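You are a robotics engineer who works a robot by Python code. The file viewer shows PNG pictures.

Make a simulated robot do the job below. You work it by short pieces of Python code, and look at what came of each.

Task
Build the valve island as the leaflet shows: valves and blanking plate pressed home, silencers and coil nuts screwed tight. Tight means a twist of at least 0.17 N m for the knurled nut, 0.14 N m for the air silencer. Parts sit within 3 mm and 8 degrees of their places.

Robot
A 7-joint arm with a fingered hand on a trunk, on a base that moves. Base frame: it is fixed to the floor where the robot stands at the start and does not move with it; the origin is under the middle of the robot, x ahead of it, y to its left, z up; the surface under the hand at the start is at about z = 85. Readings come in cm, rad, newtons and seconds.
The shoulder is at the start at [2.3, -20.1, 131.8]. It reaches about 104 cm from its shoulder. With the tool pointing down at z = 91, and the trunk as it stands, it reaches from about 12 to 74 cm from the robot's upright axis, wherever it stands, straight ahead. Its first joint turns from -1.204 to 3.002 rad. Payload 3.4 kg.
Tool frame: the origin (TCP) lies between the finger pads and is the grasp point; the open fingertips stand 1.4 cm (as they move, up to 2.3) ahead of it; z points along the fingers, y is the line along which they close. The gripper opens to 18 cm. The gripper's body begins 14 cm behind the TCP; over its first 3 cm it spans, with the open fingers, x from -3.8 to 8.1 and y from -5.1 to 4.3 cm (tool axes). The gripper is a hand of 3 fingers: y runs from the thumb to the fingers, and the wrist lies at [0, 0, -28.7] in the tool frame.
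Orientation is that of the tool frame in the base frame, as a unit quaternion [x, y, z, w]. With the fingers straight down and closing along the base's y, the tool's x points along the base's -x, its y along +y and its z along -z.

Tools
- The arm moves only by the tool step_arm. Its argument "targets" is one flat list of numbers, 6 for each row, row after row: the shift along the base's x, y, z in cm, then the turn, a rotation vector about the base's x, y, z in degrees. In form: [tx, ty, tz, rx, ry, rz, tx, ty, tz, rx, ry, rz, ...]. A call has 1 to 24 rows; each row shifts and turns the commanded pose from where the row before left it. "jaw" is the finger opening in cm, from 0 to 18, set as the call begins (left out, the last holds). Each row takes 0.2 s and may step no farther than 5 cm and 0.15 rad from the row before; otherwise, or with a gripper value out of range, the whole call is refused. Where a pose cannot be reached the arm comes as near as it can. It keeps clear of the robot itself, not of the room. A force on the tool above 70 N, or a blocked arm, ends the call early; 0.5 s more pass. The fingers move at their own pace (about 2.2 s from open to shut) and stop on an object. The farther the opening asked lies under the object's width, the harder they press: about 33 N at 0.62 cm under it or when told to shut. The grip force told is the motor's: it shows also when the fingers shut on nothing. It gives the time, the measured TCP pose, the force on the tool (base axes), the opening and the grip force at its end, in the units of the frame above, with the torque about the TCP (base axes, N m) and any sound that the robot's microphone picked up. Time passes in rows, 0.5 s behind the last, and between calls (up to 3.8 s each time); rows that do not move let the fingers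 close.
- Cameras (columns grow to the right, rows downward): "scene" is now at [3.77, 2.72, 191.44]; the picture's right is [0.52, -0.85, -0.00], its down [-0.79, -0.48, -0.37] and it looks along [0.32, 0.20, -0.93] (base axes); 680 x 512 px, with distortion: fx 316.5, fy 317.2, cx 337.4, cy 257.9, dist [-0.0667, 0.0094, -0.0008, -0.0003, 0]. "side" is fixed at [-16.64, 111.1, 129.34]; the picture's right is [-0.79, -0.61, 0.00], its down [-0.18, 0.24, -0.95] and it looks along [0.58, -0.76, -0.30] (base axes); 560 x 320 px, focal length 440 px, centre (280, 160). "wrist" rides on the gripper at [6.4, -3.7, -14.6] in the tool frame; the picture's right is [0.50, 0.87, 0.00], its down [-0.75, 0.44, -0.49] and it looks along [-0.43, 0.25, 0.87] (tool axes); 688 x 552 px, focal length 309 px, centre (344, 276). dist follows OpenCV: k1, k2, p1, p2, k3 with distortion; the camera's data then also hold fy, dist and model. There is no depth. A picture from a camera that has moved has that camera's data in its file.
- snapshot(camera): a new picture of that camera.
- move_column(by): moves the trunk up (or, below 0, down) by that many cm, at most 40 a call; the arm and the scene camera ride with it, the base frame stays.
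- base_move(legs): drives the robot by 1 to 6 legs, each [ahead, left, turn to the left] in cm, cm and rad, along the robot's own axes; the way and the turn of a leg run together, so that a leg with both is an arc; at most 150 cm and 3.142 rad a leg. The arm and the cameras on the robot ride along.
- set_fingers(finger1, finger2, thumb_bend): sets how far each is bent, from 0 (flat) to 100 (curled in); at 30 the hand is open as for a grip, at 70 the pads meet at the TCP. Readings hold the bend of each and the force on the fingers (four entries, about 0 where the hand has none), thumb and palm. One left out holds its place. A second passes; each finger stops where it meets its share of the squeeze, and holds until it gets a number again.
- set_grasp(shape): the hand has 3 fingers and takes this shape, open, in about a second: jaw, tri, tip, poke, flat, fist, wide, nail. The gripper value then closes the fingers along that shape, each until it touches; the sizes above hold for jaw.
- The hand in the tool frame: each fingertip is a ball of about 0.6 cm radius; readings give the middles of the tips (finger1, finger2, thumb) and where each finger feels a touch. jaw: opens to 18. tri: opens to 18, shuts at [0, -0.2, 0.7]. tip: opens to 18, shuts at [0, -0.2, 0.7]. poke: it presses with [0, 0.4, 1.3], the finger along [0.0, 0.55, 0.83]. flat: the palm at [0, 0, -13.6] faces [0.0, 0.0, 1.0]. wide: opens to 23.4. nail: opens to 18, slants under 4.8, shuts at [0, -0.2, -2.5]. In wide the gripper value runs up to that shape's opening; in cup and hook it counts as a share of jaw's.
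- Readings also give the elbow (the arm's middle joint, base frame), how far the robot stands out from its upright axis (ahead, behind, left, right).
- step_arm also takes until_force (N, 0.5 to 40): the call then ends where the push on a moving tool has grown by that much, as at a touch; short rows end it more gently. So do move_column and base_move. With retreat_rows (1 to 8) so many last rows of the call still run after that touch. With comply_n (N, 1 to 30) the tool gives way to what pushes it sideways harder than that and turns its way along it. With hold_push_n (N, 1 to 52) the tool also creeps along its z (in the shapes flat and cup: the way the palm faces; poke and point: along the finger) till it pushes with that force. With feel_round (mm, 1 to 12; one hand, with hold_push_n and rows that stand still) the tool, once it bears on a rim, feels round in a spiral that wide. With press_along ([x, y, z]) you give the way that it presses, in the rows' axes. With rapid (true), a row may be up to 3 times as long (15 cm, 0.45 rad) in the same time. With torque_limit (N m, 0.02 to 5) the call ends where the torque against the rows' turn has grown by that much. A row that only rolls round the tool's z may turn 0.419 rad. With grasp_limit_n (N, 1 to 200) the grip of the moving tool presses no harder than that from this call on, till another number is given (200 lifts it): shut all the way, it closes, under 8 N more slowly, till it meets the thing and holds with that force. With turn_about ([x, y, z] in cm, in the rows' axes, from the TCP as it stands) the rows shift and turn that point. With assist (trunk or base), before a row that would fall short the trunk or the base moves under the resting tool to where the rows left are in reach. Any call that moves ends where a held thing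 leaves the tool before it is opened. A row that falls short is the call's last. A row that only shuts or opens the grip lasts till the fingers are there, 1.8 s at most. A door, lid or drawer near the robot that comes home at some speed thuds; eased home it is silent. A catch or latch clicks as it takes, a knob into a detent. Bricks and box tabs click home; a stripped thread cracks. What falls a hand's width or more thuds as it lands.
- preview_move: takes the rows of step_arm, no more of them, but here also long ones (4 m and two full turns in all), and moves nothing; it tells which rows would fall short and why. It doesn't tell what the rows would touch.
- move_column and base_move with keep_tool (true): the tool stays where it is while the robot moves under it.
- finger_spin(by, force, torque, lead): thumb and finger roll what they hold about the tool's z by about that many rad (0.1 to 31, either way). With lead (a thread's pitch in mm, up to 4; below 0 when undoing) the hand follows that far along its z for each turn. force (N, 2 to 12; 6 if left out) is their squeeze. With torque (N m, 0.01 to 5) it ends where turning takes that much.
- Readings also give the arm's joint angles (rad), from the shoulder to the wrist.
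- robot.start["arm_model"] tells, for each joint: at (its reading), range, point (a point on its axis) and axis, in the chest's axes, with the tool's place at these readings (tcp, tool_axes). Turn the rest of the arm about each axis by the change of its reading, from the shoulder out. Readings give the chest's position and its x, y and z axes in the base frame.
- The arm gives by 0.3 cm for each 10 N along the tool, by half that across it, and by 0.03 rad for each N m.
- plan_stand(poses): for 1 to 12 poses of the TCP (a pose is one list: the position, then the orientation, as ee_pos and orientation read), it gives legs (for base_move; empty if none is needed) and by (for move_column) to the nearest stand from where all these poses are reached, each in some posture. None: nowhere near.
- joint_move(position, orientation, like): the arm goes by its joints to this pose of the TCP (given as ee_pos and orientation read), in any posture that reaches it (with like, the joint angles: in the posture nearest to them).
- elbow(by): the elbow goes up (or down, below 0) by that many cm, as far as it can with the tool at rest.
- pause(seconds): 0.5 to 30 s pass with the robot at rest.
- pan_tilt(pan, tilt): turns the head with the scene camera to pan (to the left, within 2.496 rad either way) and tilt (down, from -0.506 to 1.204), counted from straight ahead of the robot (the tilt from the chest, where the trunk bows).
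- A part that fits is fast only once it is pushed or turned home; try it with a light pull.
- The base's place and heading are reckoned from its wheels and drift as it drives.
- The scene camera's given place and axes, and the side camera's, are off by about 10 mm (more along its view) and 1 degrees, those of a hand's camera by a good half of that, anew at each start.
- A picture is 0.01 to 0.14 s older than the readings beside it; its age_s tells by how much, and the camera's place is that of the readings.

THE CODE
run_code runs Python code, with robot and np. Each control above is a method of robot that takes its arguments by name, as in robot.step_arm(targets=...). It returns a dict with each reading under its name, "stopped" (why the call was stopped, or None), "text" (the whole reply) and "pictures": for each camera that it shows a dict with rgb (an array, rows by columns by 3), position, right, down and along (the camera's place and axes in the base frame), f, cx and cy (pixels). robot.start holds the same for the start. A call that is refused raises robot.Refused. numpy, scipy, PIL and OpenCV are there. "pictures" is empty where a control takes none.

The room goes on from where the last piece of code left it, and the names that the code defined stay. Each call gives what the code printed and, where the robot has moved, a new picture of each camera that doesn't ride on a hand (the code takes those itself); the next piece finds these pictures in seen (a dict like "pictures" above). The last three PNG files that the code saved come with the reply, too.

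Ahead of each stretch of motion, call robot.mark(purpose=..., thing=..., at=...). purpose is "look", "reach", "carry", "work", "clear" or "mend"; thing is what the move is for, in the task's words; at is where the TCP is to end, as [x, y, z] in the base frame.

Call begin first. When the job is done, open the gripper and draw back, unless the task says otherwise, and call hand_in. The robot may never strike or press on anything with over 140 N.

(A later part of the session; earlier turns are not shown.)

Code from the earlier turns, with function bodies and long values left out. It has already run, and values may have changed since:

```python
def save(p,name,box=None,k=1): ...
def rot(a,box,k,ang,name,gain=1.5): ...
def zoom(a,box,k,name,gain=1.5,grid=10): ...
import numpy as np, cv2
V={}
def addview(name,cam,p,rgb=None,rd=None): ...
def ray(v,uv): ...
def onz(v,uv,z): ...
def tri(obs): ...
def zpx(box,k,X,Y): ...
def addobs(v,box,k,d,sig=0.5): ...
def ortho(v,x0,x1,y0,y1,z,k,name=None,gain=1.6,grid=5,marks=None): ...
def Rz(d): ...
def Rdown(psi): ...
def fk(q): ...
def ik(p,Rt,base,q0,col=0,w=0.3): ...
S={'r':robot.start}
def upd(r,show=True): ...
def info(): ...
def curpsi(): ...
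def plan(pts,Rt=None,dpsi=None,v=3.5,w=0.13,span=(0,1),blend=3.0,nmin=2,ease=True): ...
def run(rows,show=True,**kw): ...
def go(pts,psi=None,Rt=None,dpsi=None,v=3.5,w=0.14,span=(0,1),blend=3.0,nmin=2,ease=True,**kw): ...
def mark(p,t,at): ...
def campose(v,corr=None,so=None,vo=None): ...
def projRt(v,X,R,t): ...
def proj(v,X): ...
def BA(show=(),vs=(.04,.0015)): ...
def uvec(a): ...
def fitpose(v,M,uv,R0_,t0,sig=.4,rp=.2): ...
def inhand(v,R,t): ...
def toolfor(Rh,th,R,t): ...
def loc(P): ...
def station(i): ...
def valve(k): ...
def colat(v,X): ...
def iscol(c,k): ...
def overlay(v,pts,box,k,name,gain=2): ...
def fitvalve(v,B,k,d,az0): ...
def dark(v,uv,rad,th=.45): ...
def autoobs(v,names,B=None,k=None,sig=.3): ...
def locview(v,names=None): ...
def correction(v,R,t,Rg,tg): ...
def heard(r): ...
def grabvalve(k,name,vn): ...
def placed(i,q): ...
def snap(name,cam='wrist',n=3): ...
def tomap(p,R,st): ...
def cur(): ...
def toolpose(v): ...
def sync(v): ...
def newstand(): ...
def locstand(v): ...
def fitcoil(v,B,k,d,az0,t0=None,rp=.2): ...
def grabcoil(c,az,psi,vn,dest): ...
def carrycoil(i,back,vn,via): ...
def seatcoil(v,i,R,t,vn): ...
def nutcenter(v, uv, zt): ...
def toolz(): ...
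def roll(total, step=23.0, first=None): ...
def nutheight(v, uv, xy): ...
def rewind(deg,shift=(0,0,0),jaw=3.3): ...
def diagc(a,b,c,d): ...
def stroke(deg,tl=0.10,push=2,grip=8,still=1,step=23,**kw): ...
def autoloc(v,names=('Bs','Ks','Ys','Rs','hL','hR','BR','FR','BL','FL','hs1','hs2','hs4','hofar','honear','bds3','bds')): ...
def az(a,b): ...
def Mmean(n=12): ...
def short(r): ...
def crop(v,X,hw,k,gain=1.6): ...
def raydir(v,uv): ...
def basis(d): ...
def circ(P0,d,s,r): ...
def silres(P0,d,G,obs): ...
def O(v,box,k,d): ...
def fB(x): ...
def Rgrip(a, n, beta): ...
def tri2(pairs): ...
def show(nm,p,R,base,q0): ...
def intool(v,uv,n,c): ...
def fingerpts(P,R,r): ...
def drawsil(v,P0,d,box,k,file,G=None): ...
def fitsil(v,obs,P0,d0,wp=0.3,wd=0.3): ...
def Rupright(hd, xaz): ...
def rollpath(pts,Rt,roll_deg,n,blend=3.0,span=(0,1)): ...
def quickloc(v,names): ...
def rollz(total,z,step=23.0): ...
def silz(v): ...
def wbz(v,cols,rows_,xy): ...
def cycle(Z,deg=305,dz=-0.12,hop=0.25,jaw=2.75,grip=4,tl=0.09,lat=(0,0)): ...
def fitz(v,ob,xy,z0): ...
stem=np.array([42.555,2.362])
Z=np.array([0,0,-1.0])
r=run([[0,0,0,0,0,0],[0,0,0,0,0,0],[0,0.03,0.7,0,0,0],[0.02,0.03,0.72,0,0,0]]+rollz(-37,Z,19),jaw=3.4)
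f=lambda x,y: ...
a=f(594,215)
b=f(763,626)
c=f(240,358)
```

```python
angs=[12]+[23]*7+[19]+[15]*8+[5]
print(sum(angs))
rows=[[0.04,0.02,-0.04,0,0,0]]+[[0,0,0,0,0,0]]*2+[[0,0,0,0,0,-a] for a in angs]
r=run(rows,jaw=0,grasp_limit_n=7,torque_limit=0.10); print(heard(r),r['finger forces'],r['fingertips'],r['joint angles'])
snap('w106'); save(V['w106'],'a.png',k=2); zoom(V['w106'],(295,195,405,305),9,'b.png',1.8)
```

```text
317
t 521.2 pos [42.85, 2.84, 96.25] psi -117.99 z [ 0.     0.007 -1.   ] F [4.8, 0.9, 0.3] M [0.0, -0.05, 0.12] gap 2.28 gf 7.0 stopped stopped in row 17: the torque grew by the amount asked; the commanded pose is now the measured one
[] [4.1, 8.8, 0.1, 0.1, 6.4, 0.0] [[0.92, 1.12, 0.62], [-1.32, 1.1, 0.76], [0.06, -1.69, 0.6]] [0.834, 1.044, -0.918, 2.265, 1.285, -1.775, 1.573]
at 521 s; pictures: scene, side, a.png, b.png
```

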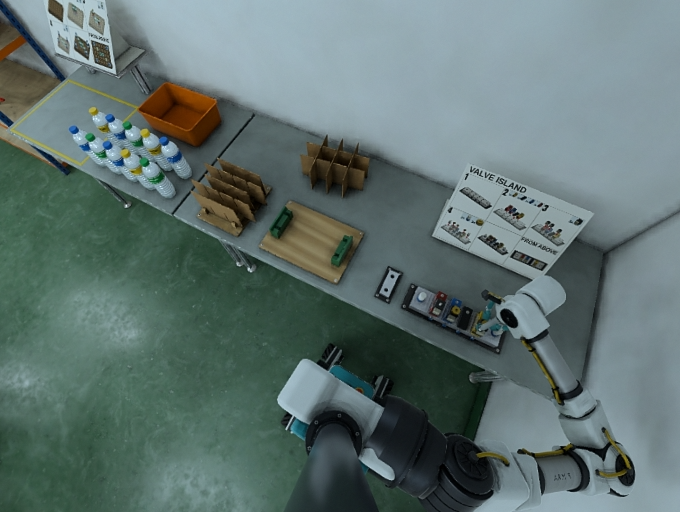

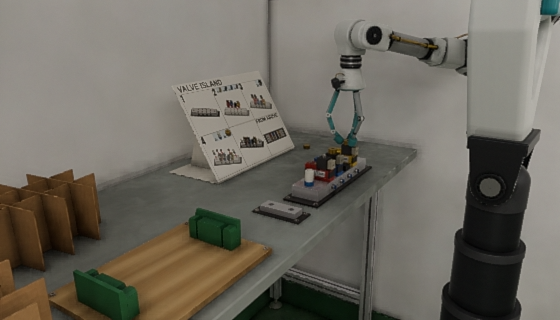

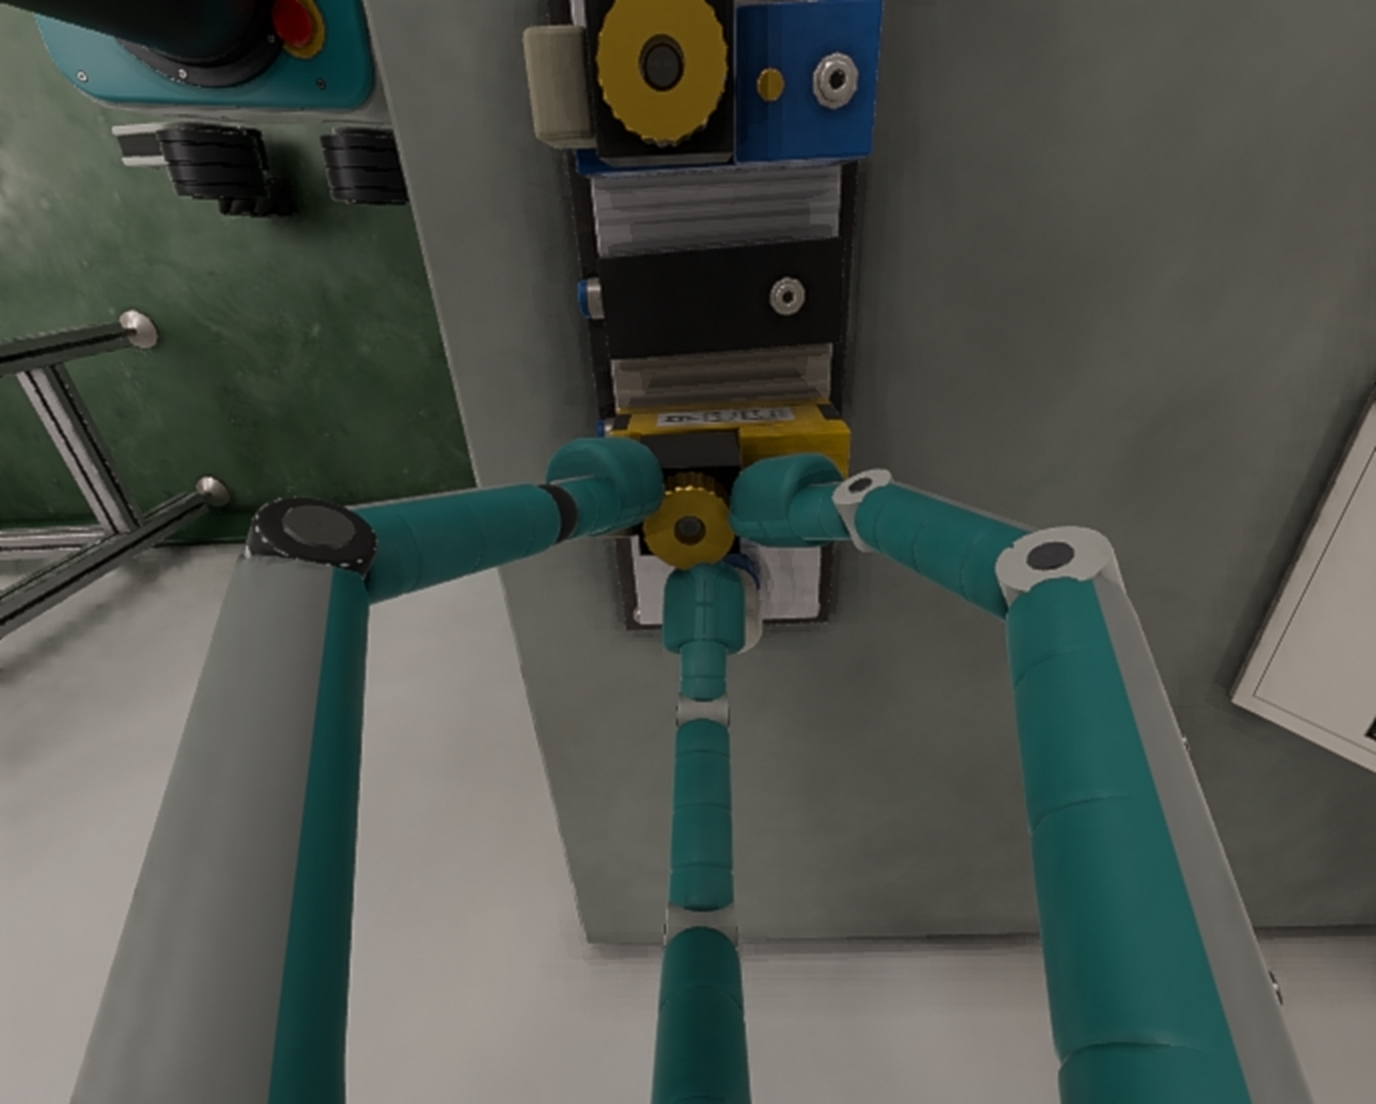

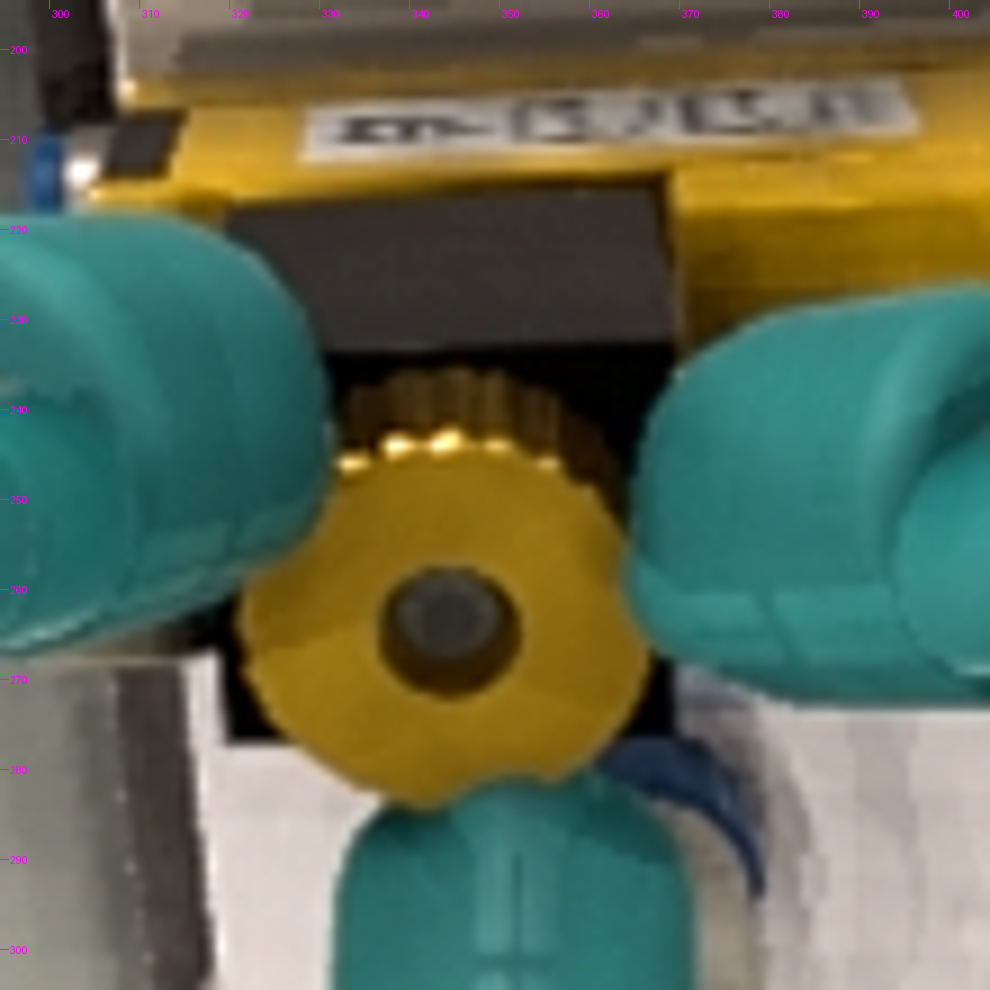

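```python
autoobs('w106',{'Ks':(787,296),'Bs':(835,81)})
addobs('w106',(0,0,688,552),2,{'Bst':(661,65)},0.7)
locview('w106'); sync('w106'); print(toolpose('w106'))
f=lambda x,y:onz(V['w106'],(295+x/9,195+y/9),94.38)
a=f(676,340); b=f(330,353); c=f(674,738); d=f(226,744); print(a,b,c,d,az(b,a),az(c,a)-90,az(d,c))
print(nutheight('w106',(295+450/9,195+632/9),stem), onz(V['w106'],(295+450/9,195+632/9),95.44))
print(S['r']['ee_pos'],cur())
```

```text
[('Ks', [0.4, 0.5]), ('Bs', [1.0, -0.7])]
view off [-0.146  0.097  0.158  0.     0.002  0.002] [('Ks', 0.4), ('Bs', 0.6), ('Bst', 1.4)]
(array([42.782,  2.583, 96.294]), array([[ 0.473,  0.881,  0.001],
       [ 0.881, -0.473,  0.006],
       [ 0.006, -0.002, -1.   ]]))
[43.944  3.751 94.38 ] [41.83   3.588 94.38 ] [44.14   0.973 94.38 ] [41.184  0.814 94.38 ] 4.4017951853196 4.033255541550673 3.0768050454384523
(array([42.616,  2.364, 95.697]), np.float64(0.06121894970499711)) [42.62   2.234 95.44 ]
[42.85, 2.84, 96.25] (array([42.782,  2.583, 96.294]), array([[ 0.473,  0.881,  0.001],
       [ 0.881, -0.473,  0.006],
       [ 0.006, -0.002, -1.   ]]))
at 521 s; pictures: none, as the robot has not moved
```

```python
r=run([[0,0,0,0,0,0],[-0.2,-0.18,-0.15,0,0,0]],jaw=3.1)
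print(r['fingertips'])
snap('w107'); zoom(V['w107'],(295,195,405,305),9,'b.png',1.8); save(V['w107'],'a.png',k=2)
```

```text
t 523.2 pos [42.53, 2.58, 96.15] psi -117.48 z [-0.001  0.006 -1.   ] F [0.3, 0.1, 0.1] M [-0.01, 0.0, 0.01] gap 3.12 gf 0.0 stopped None
[[1.84, 1.04, 0.74], [-1.89, 1.09, 0.76], [-0.03, -2.23, 0.73]]
at 523 s; pictures: scene, side, b.png, a.png
```

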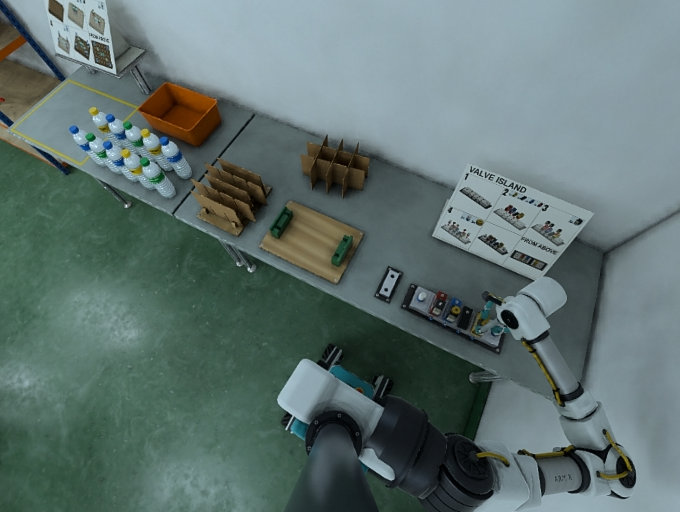

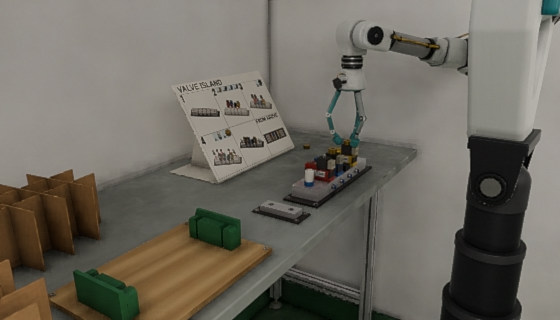

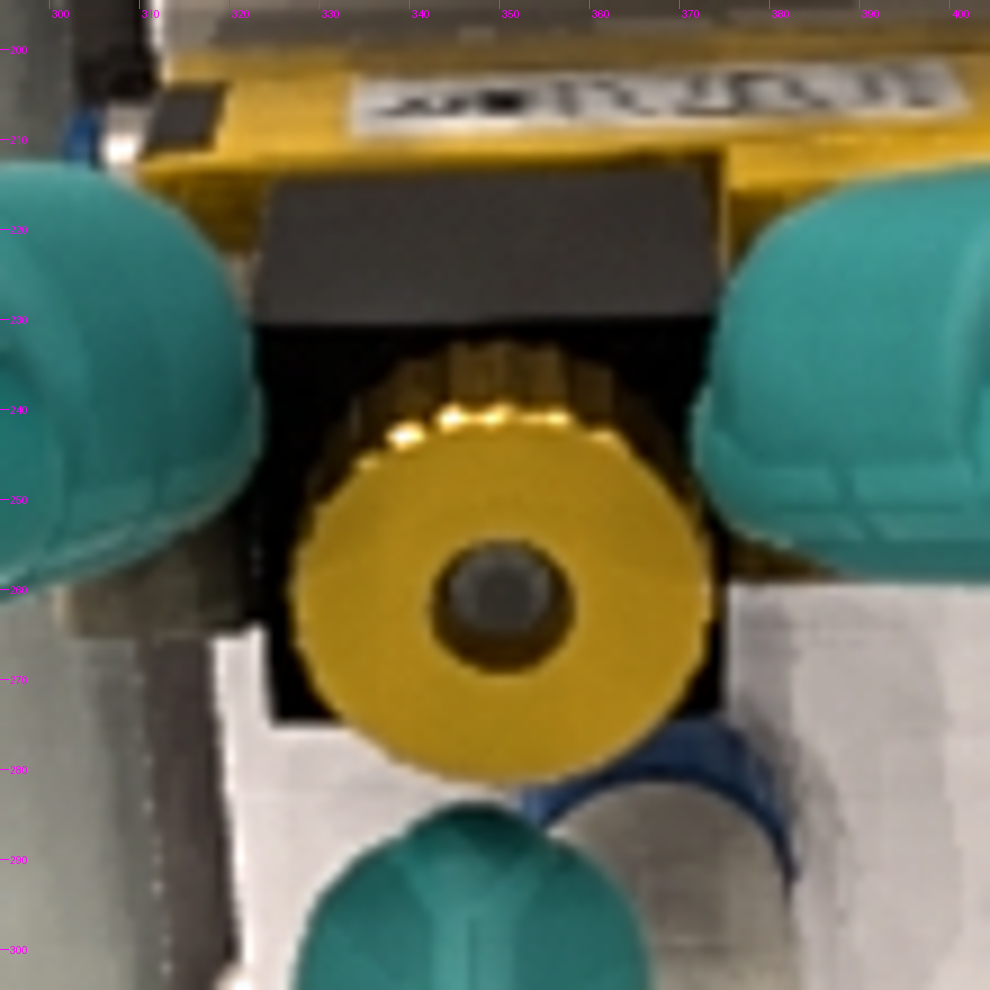

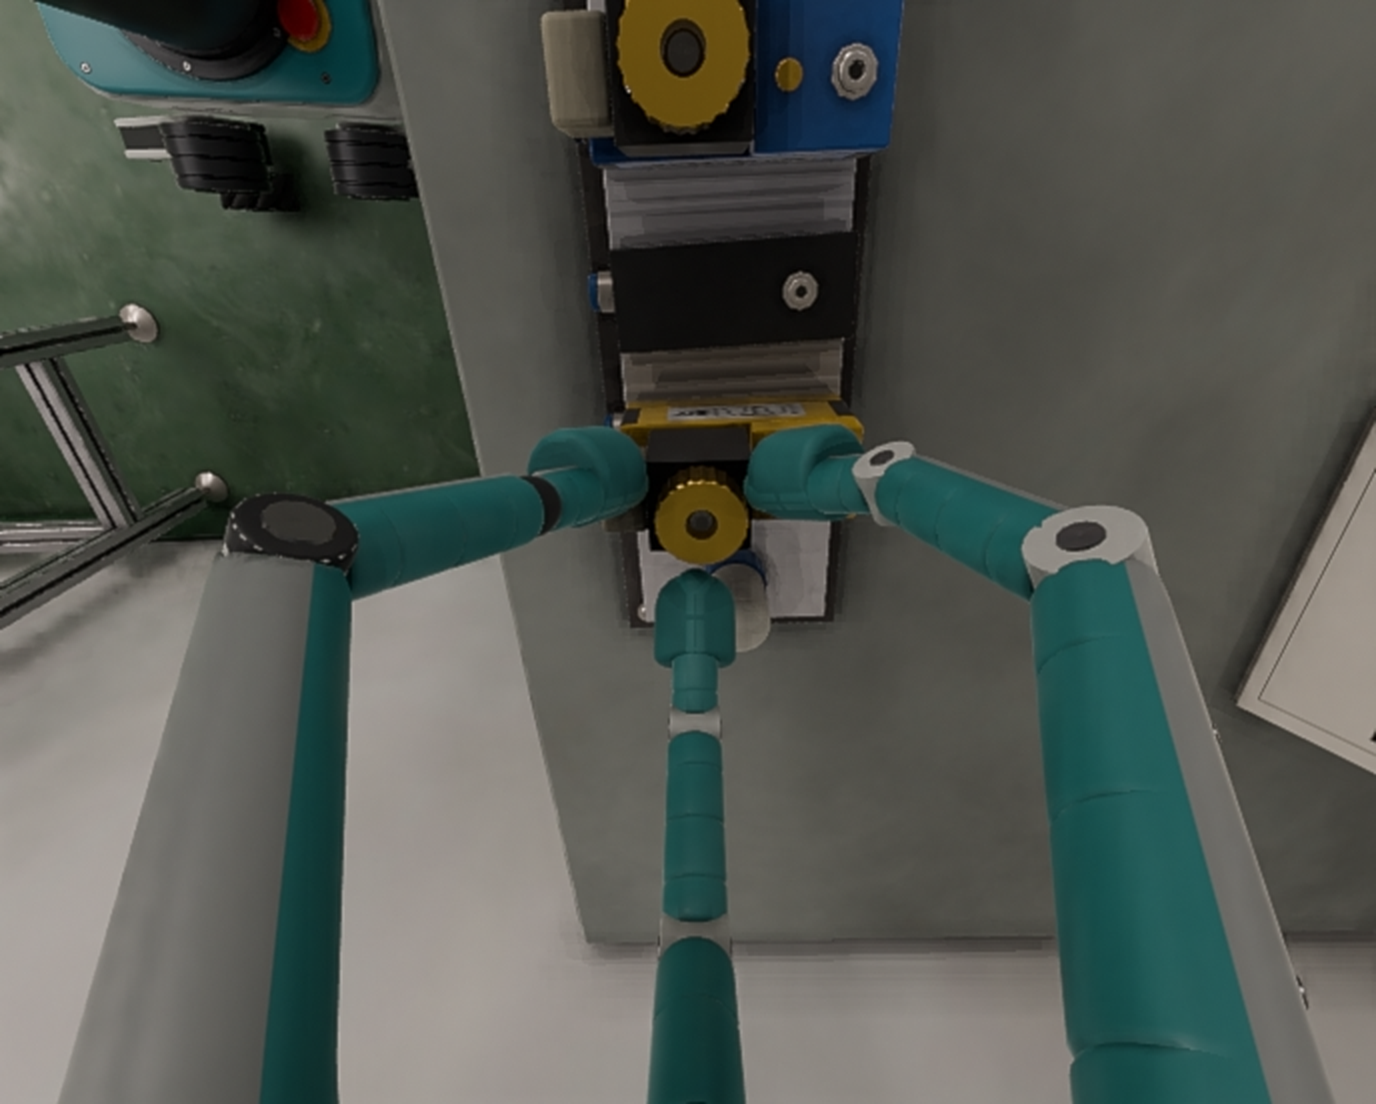

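```python
rows=[[0.14,0.05,-0.03,0,0,0]]+[[0,0,0,0,0,0]]*3
r=run(rows,jaw=0,grasp_limit_n=18); print(r['finger forces'],r['fingertips'])
M0=r['moment'][2]
r=run([[0,0,0,0,0,-4]]*11,torque_limit=0.22); print(heard(r),r['finger forces'],r['fingertips'],r['joint angles'])
snap('w108'); zoom(V['w108'],(295,195,405,305),9,'b.png',1.8)
```

```text
t 524.5 pos [42.68, 2.64, 96.05] psi -117.48 z [-0.001  0.006 -1.   ] F [-1.7, 0.1, -0.1] M [-0.03, -0.02, -0.03] gap 2.21 gf 12.5 stopped None
[10.9, 12.1, 0.0, 0.1, 12.4, 0.0] [[1.37, 0.93, 0.52], [-1.44, 0.83, 0.71], [-0.03, -1.42, 0.63]]
t 527.5 pos [42.72, 2.65, 96.0] psi -146.90 z [-0.002  0.006 -1.   ] F [-0.2, -0.2, 0.6] M [-0.02, 0.0, 0.3] gap 2.26 gf 17.5 stopped stopped in row 9: the torque grew by the amount asked; the commanded pose is now the measured one
[] [16.6, 19.9, 0.1, 0.0, 18.7, 0.1] [[1.28, 1.01, 0.69], [-1.43, 0.76, 0.67], [-0.03, -1.42, 0.63]] [0.796, 1.031, -0.878, 2.264, 1.272, -1.794, 2.068]
at 527 s; pictures: scene, side, b.png
```

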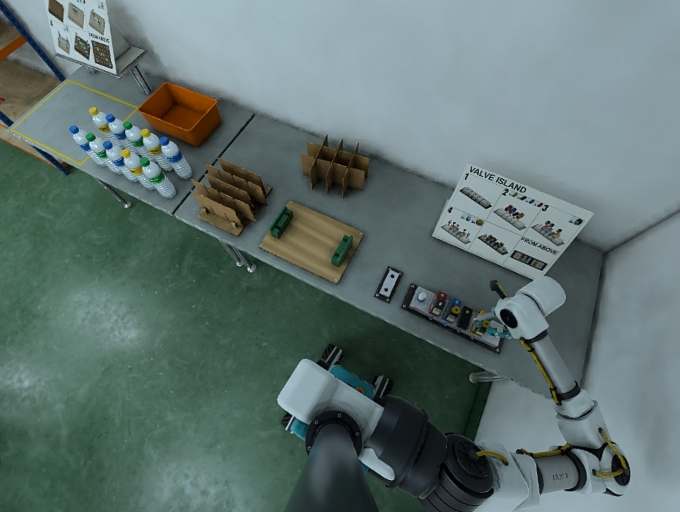

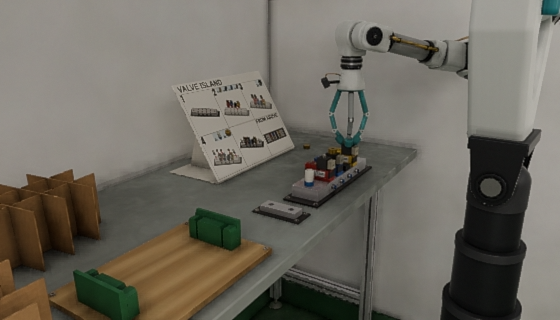

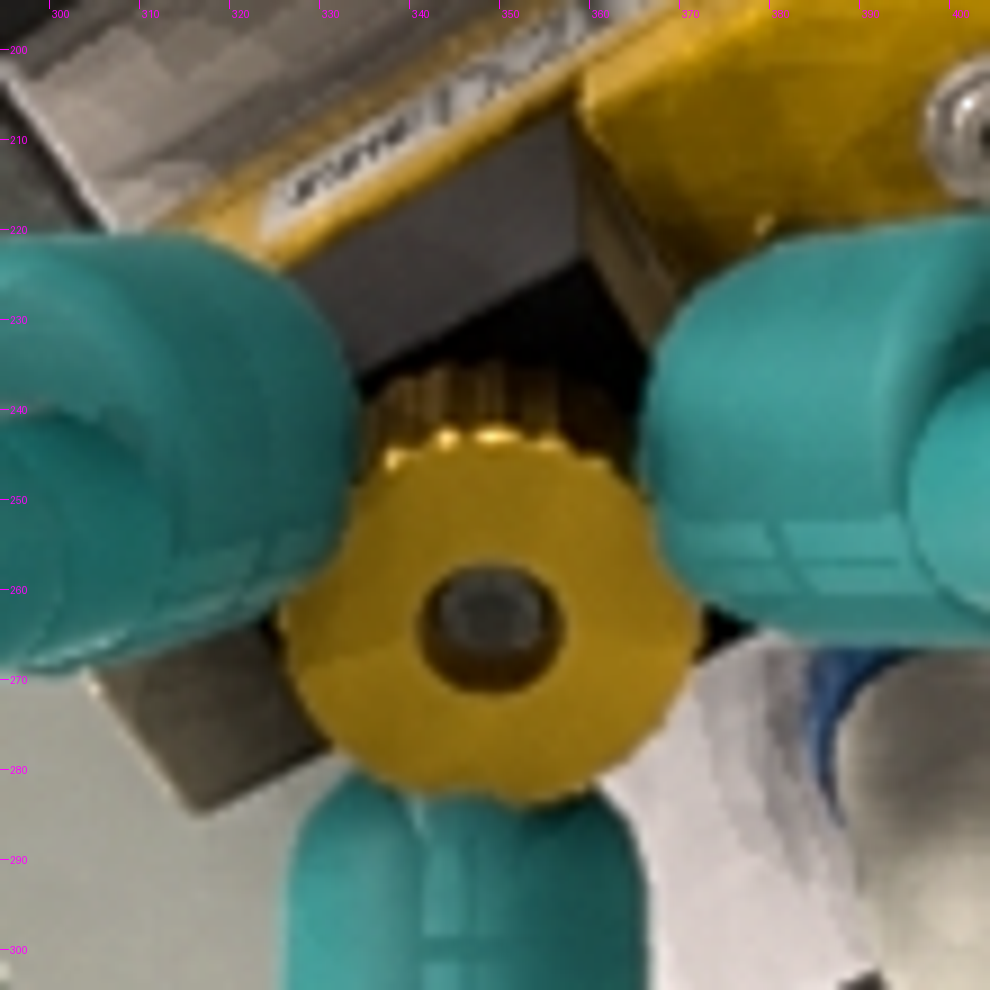

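```python
p=np.array([42.6,2.4,96.0])
pc,R=cur(); print(pc,curpsi())
n2=np.array([68.16,-14.57])
pts=[[pc[0],pc[1],100.0],[52,-4,100.5],[n2[0]-1.0,n2[1]+0.6,94.5],[n2[0],n2[1],91.5],[n2[0],n2[1],88.9]]
rows=plan(pts,Rt=Rdown(-60),dpsi=-60-curpsi(),v=3.2,w=0.13,span=(0.12,0.9))
rows=[[0,0,0,0,0,0]]*2+list(rows)
print(len(rows)); print(np.round(np.array(rows),2))
print(robot.preview_move(targets=[float(x) for r_ in rows[:24] for x in r_])['text'])
```

```text
[42.626  2.253 96.   ] -147.4045175935461
19
[[ 0.    0.    0.    0.    0.    0.  ]
 [ 0.    0.    0.    0.    0.    0.  ]
 [ 0.    0.    0.94  0.    0.    0.  ]
 [ 0.22 -0.15  2.06  0.    0.    0.  ]
 [ 1.86 -1.24  1.09 -0.01 -0.    2.74]
 [ 2.14 -1.43  0.14 -0.03 -0.01  7.42]
 [ 2.14 -1.43  0.11 -0.03 -0.01  7.42]
 [ 2.15 -1.43 -0.01 -0.02 -0.02  7.42]
 [ 2.12 -1.41 -0.4  -0.02 -0.02  7.42]
 [ 2.06 -1.36 -0.75 -0.02 -0.02  7.42]
 [ 2.05 -1.35 -0.81 -0.01 -0.03  7.42]
 [ 2.05 -1.35 -0.81 -0.01 -0.03  7.42]
 [ 2.05 -1.35 -0.81 -0.01 -0.03  7.42]
 [ 2.05 -1.35 -0.81 -0.   -0.03  7.42]
 [ 2.04 -1.34 -0.85 -0.   -0.03  7.42]
 [ 1.78 -1.15 -1.43  0.   -0.03  7.42]
 [ 0.76 -0.46 -2.4   0.   -0.01  3.06]
 [ 0.08 -0.05 -1.68  0.    0.    0.  ]
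 [ 0.    0.   -0.69  0.    0.    0.  ]]
every row is in reach
fingertips at the last pose, as now bent (base frame): [[68.4, -12.5, 88.3], [69.5, -15.0, 88.2], [66.9, -14.9, 88.3]]
at 527 s; pictures: scene, side
```

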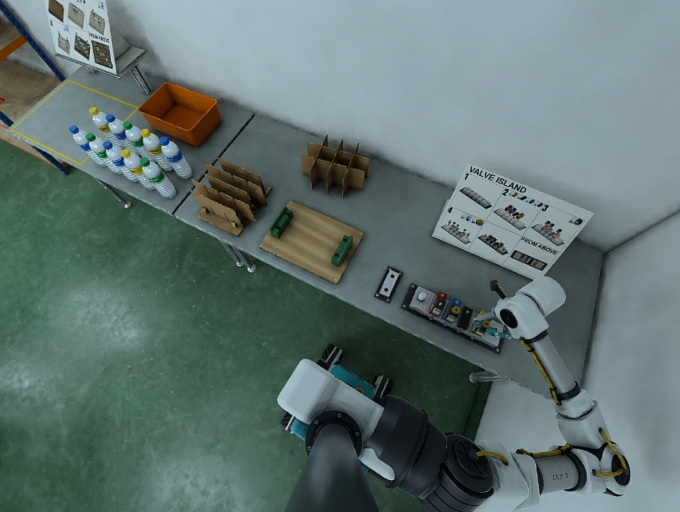

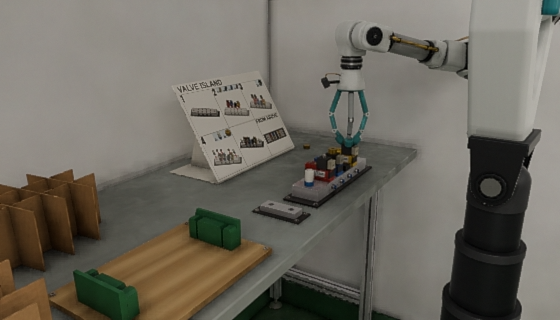

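```python
t=robot.preview_move(targets=[float(x) for r_ in rows+[[0.3,-0.3,-2.6,0,0,0]] for x in r_])['text']; print(t)
if t.startswith('every'):
    mark('reach','knurled nut',[68.16,-14.57,86.4])
    r=run(rows,jaw=3.9); print(r['joint angles'],r['elbow'],r['finger forces'])
    snap('w109'); save(V['w109'],'a.png',k=2); zoom(V['w109'],(295,195,405,305),9,'b.png',1.8)
```

```text
every row is in reach
fingertips at the last pose, as now bent (base frame): [[68.7, -12.8, 85.7], [69.8, -15.3, 85.6], [67.2, -15.2, 85.7]]
t 533.4 pos [68.24, -14.21, 88.82] psi -60.16 z [ 0.  0. -1.] F [-0.2, 0.3, 0.0] M [-0.01, -0.02, 0.02] gap 3.86 gf 0.0 stopped None
[1.187, 0.63, -1.124, 0.881, 1.194, -1.522, -0.318] [31.1, -11.27, 120.73] [0.0, 0.0, 0.0, 0.0, 0.0, 0.1]
at 533 s; pictures: scene, side, a.png, b.png
```

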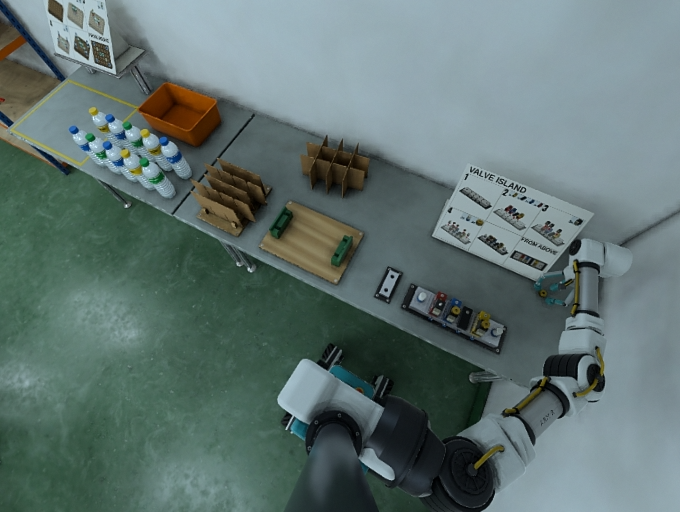

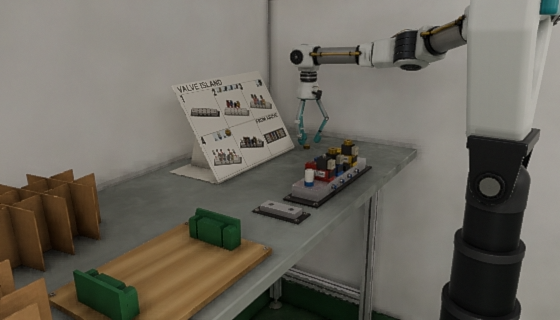

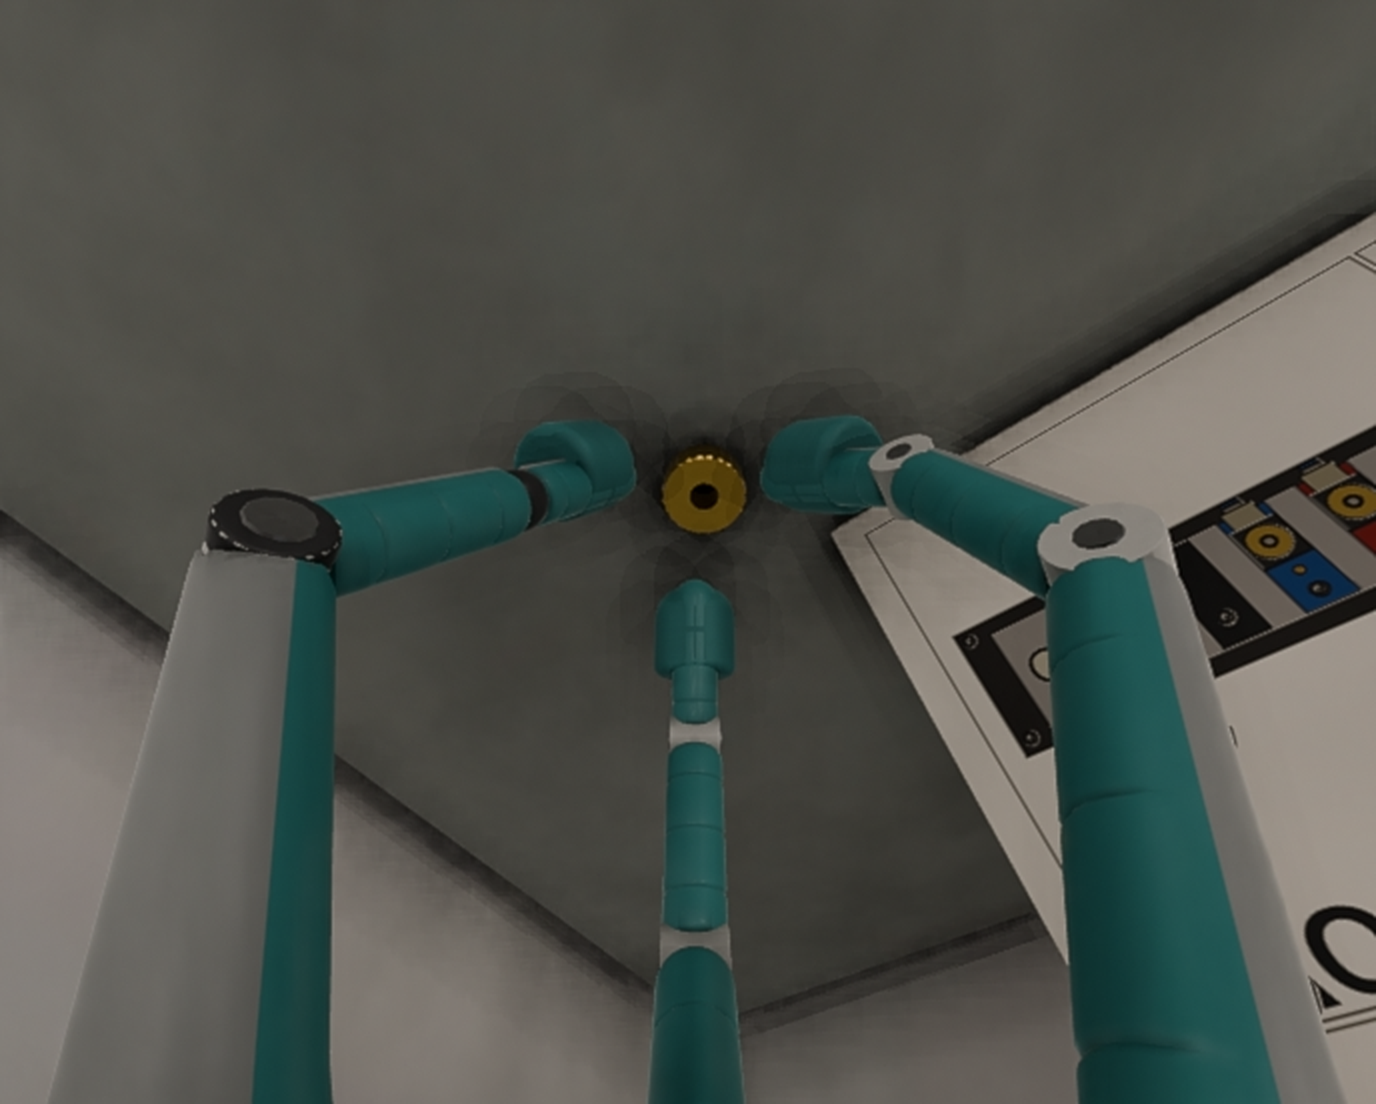

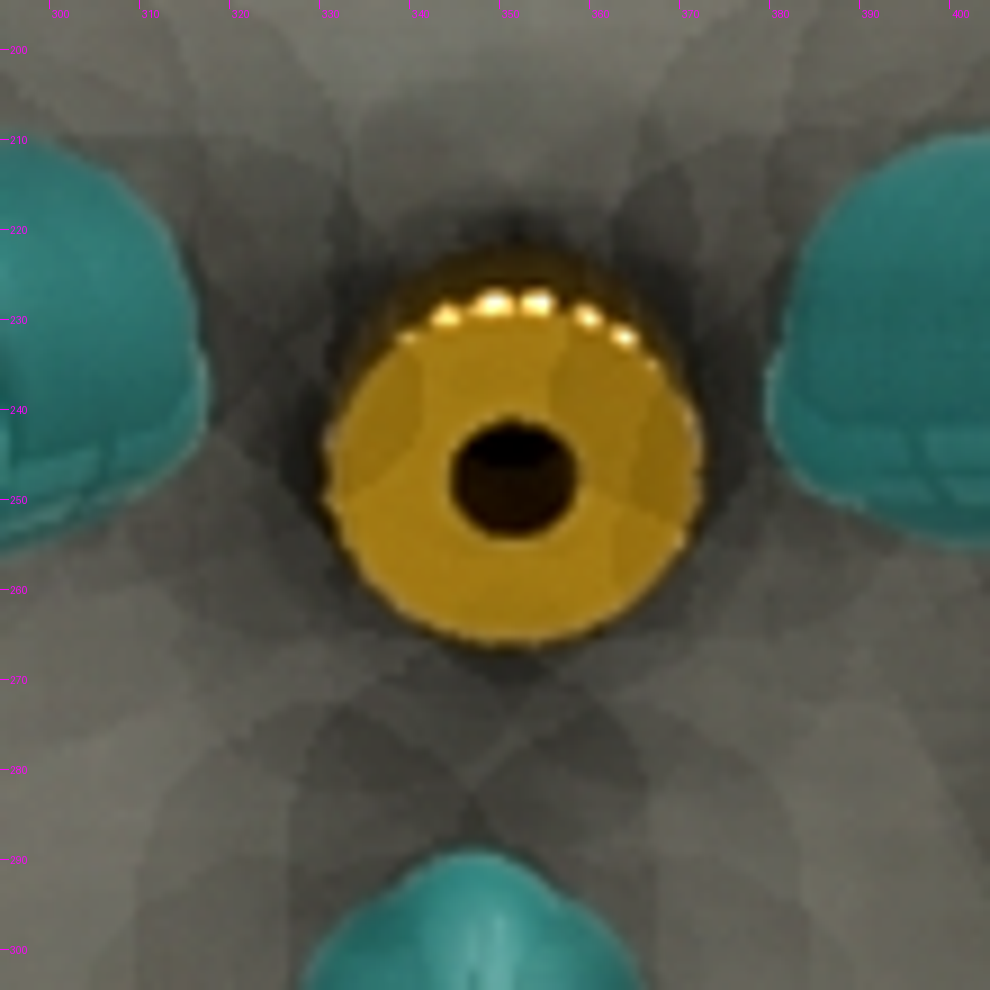

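```python
P,R=toolpose('w109'); nn=onz(V['w109'],(295+514/9,195+479/9),85.94); d=nn-P; print(P,nn,d)
assert np.linalg.norm(d[:2])<0.7
rows=[[d[0]*0.6,d[1]*0.6,-0.7,0,0,0],[d[0]*0.4,d[1]*0.4,-0.7,0,0,0],[0,0,-0.5,0,0,0],[0,0,-0.28,0,0,0],[0,0,-0.18,0,0,0],[0,0,-0.12,0,0,0]]
r=run(rows,jaw=3.8,until_force=2.5); print(r['finger forces'])
snap('w110'); zoom(V['w110'],(295,195,405,305),9,'a.png',1.8)
```

```text
[ 67.891 -14.686  88.745] [ 68.197 -14.58   85.94 ] [ 0.307  0.106 -2.805]
t 535.2 pos [68.46, -13.99, 86.35] psi -60.10 z [ 0.001  0.002 -1.   ] F [0.3, 0.2, 1.8] M [0.06, 0.0, 0.01] gap 3.83 gf 0.1 stopped None
[1.7, 0.1, 0.1, 0.0, 0.0, 0.1]
at 535 s; pictures: scene, side, a.png
```

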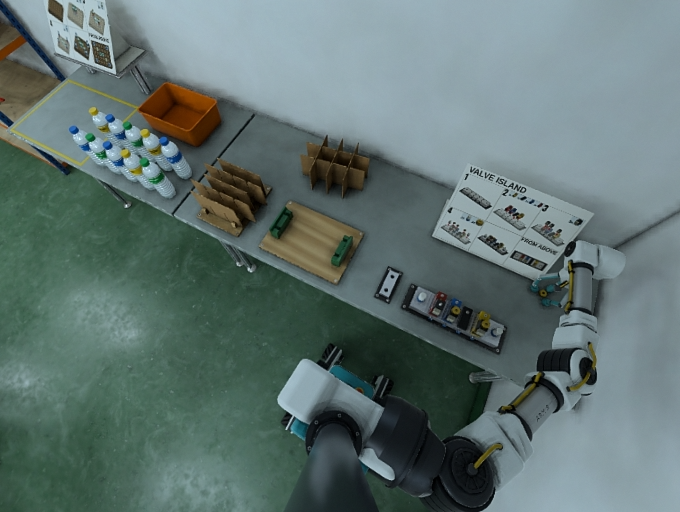

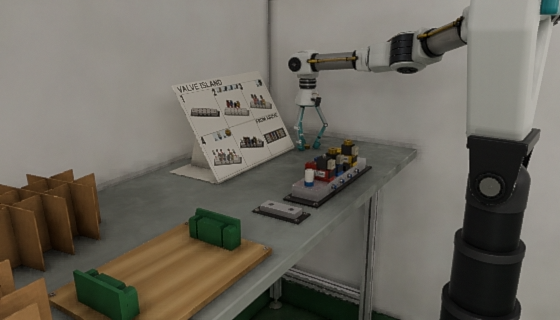

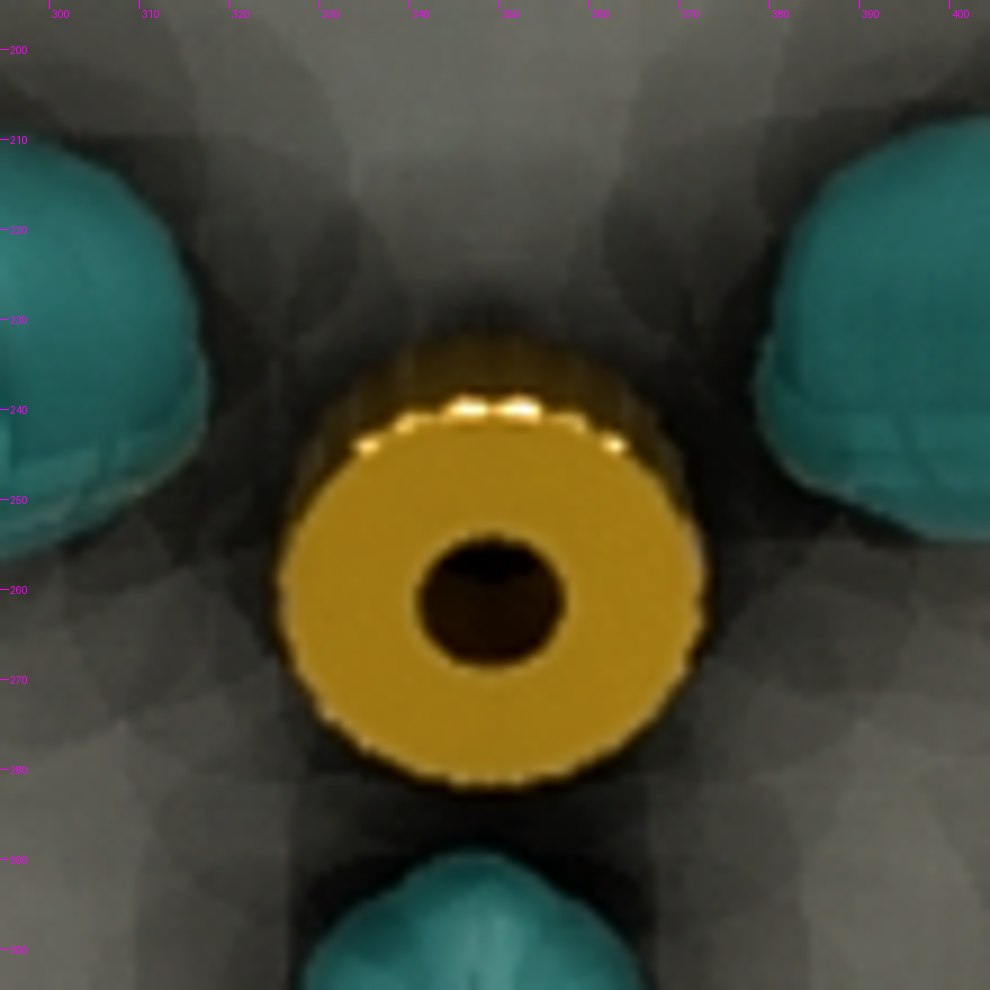

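```python
r=run([[0,0,0,0,0,0]]*4,jaw=0,grasp_limit_n=8); print(r['finger forces'],r['fingertips'])
snap('w111'); zoom(V['w111'],(295,195,405,305),9,'a.png',1.8)
pc,R=cur(); print(pc)
s1=np.array([41.28,17.32])
pts=[[pc[0],pc[1],89.5],[63,-10,96.5],[55,0,100.3],[44,14,100.3],[s1[0],s1[1],99.6],[s1[0],s1[1],97.8]]
rows=plan(pts,Rt=Rdown(150),dpsi=150-curpsi(),v=3.5,w=0.215,span=(0.08,0.95))
print(len(rows)); print(np.round(np.array(rows),2))
print(robot.preview_move(targets=[float(x) for r_ in rows[:24] for x in r_])['text'])
```

```text
t 537.1 pos [68.45, -14.01, 86.32] psi -60.10 z [ 0.001  0.002 -1.   ] F [-0.8, 0.7, 1.3] M [0.08, -0.01, 0.0] gap 2.08 gf 8.0 stopped None
[10.4, 6.3, 0.0, 0.1, 8.2, 0.0] [[1.53, 1.0, 0.74], [-1.33, 0.68, 0.8], [-0.01, -1.63, 0.64]]
[ 68.208 -14.633  86.32 ]
22
[[ 0.    0.    0.9   0.    0.    0.  ]
 [-0.23  0.2   1.97  0.    0.    0.  ]
 [-1.05  0.94  2.01 -0.    0.    6.9 ]
 [-1.29  1.15  1.76 -0.01  0.   12.04]
 [-1.3   1.17  1.74 -0.01  0.   12.04]
 [-1.38  1.39  1.49 -0.01 -0.   12.04]
 [-1.46  1.69  1.03 -0.01 -0.   12.04]
 [-1.48  1.84  0.71 -0.01 -0.   12.04]
 [-1.48  1.85  0.7  -0.   -0.   12.04]
 [-1.48  1.85  0.7  -0.   -0.01 12.04]
 [-1.49  1.87  0.6  -0.   -0.01 12.04]
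 [-1.52  1.91  0.32 -0.   -0.01 12.04]
 [-1.52  1.94  0.05  0.   -0.01 12.04]
 [-1.52  1.94  0.    0.   -0.01 12.04]
 [-1.52  1.94  0.    0.   -0.01 12.04]
 [-1.52  1.94  0.    0.   -0.01 12.04]
 [-1.52  1.94  0.    0.   -0.   12.04]
 [-1.53  1.94 -0.02  0.01 -0.   12.04]
 [-1.54  1.92 -0.17  0.01 -0.   12.04]
 [-1.53  1.87 -0.48  0.01 -0.   11.05]
 [-0.57  0.69 -1.17  0.    0.    0.  ]
 [ 0.    0.   -0.66  0.    0.    0.  ]]
every row is in reach
fingertips at the last pose, as now bent (base frame): [[42.3, 16.3, 97.2], [40.1, 17.9, 97.2], [42.3, 19.3, 97.2]]
at 537 s; pictures: scene, side, a.png
```

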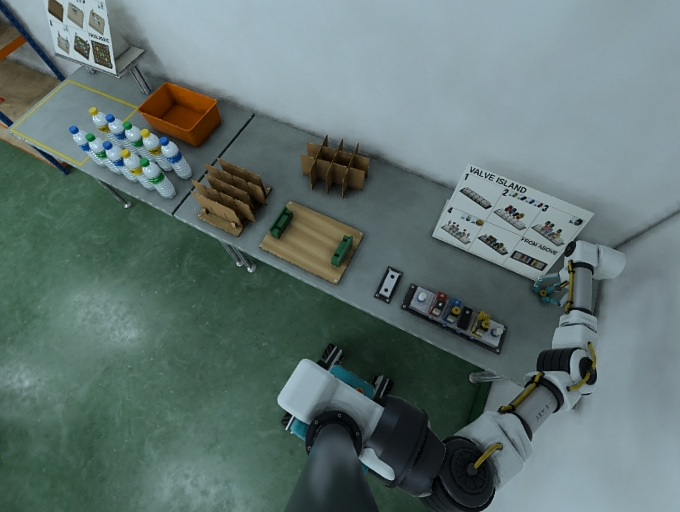

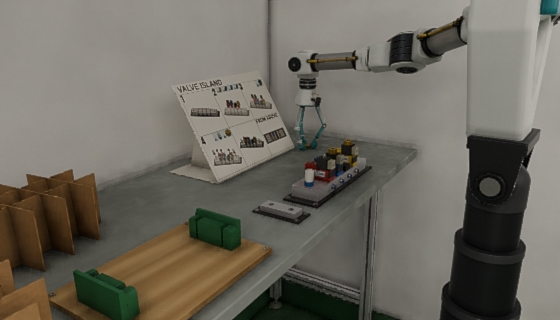

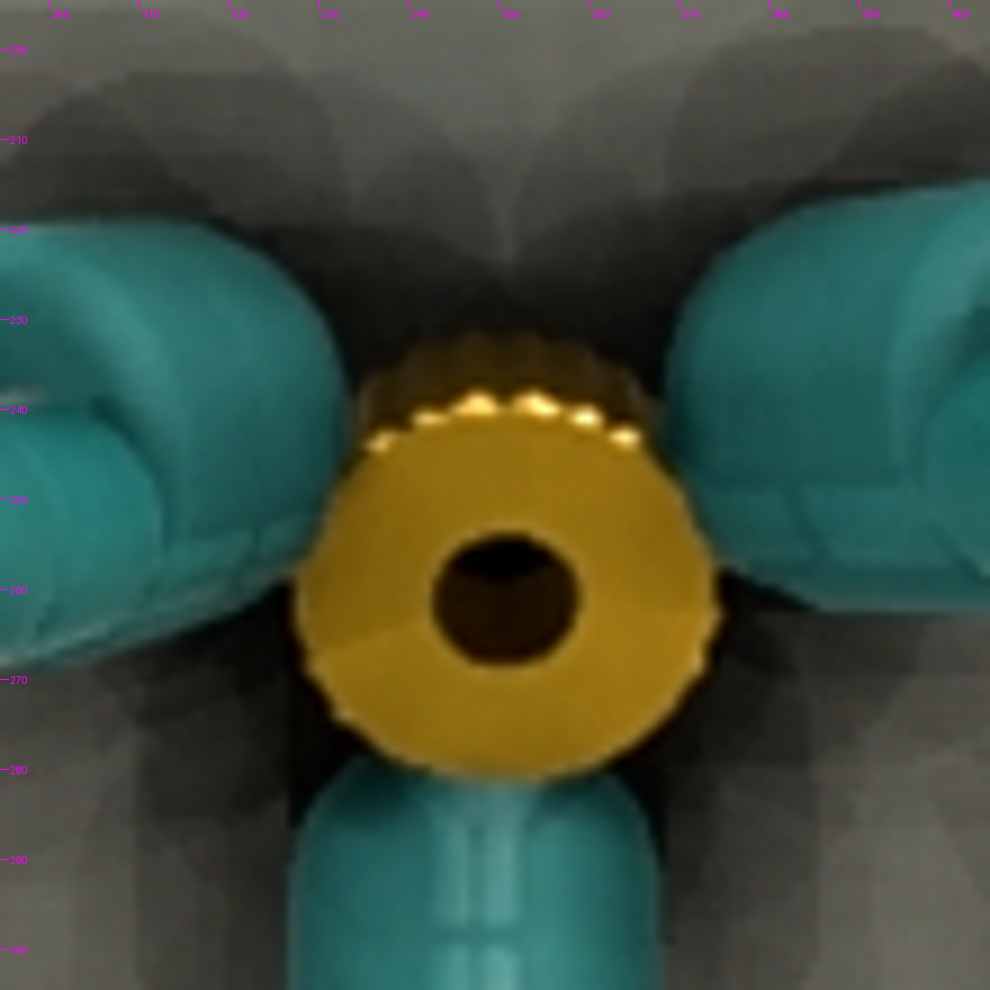

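```python
mark('carry','knurled nut',[41.28,17.32,96.4])
r=run(rows,rapid=True); print(r['finger forces'],r['joint angles'],r['elbow'],heard(r))
snap('w112'); save(V['w112'],'a.png',k=2); zoom(V['w112'],(295,195,405,305),9,'b.png',1.8)
```

```text
t 542.8 pos [41.58, 17.93, 98.1] psi 150.34 z [-0.005  0.003 -1.   ] F [0.2, -0.6, -1.1] M [0.03, 0.03, 0.03] gap 2.07 gf 7.9 stopped None
[8.6, 5.1, 0.0, 0.1, 8.1, 0.0] [1.175, 0.77, -1.285, 2.288, 1.351, -1.756, -2.726] [28.07, -15.45, 120.92] []
at 543 s; pictures: scene, side, a.png, b.png
```

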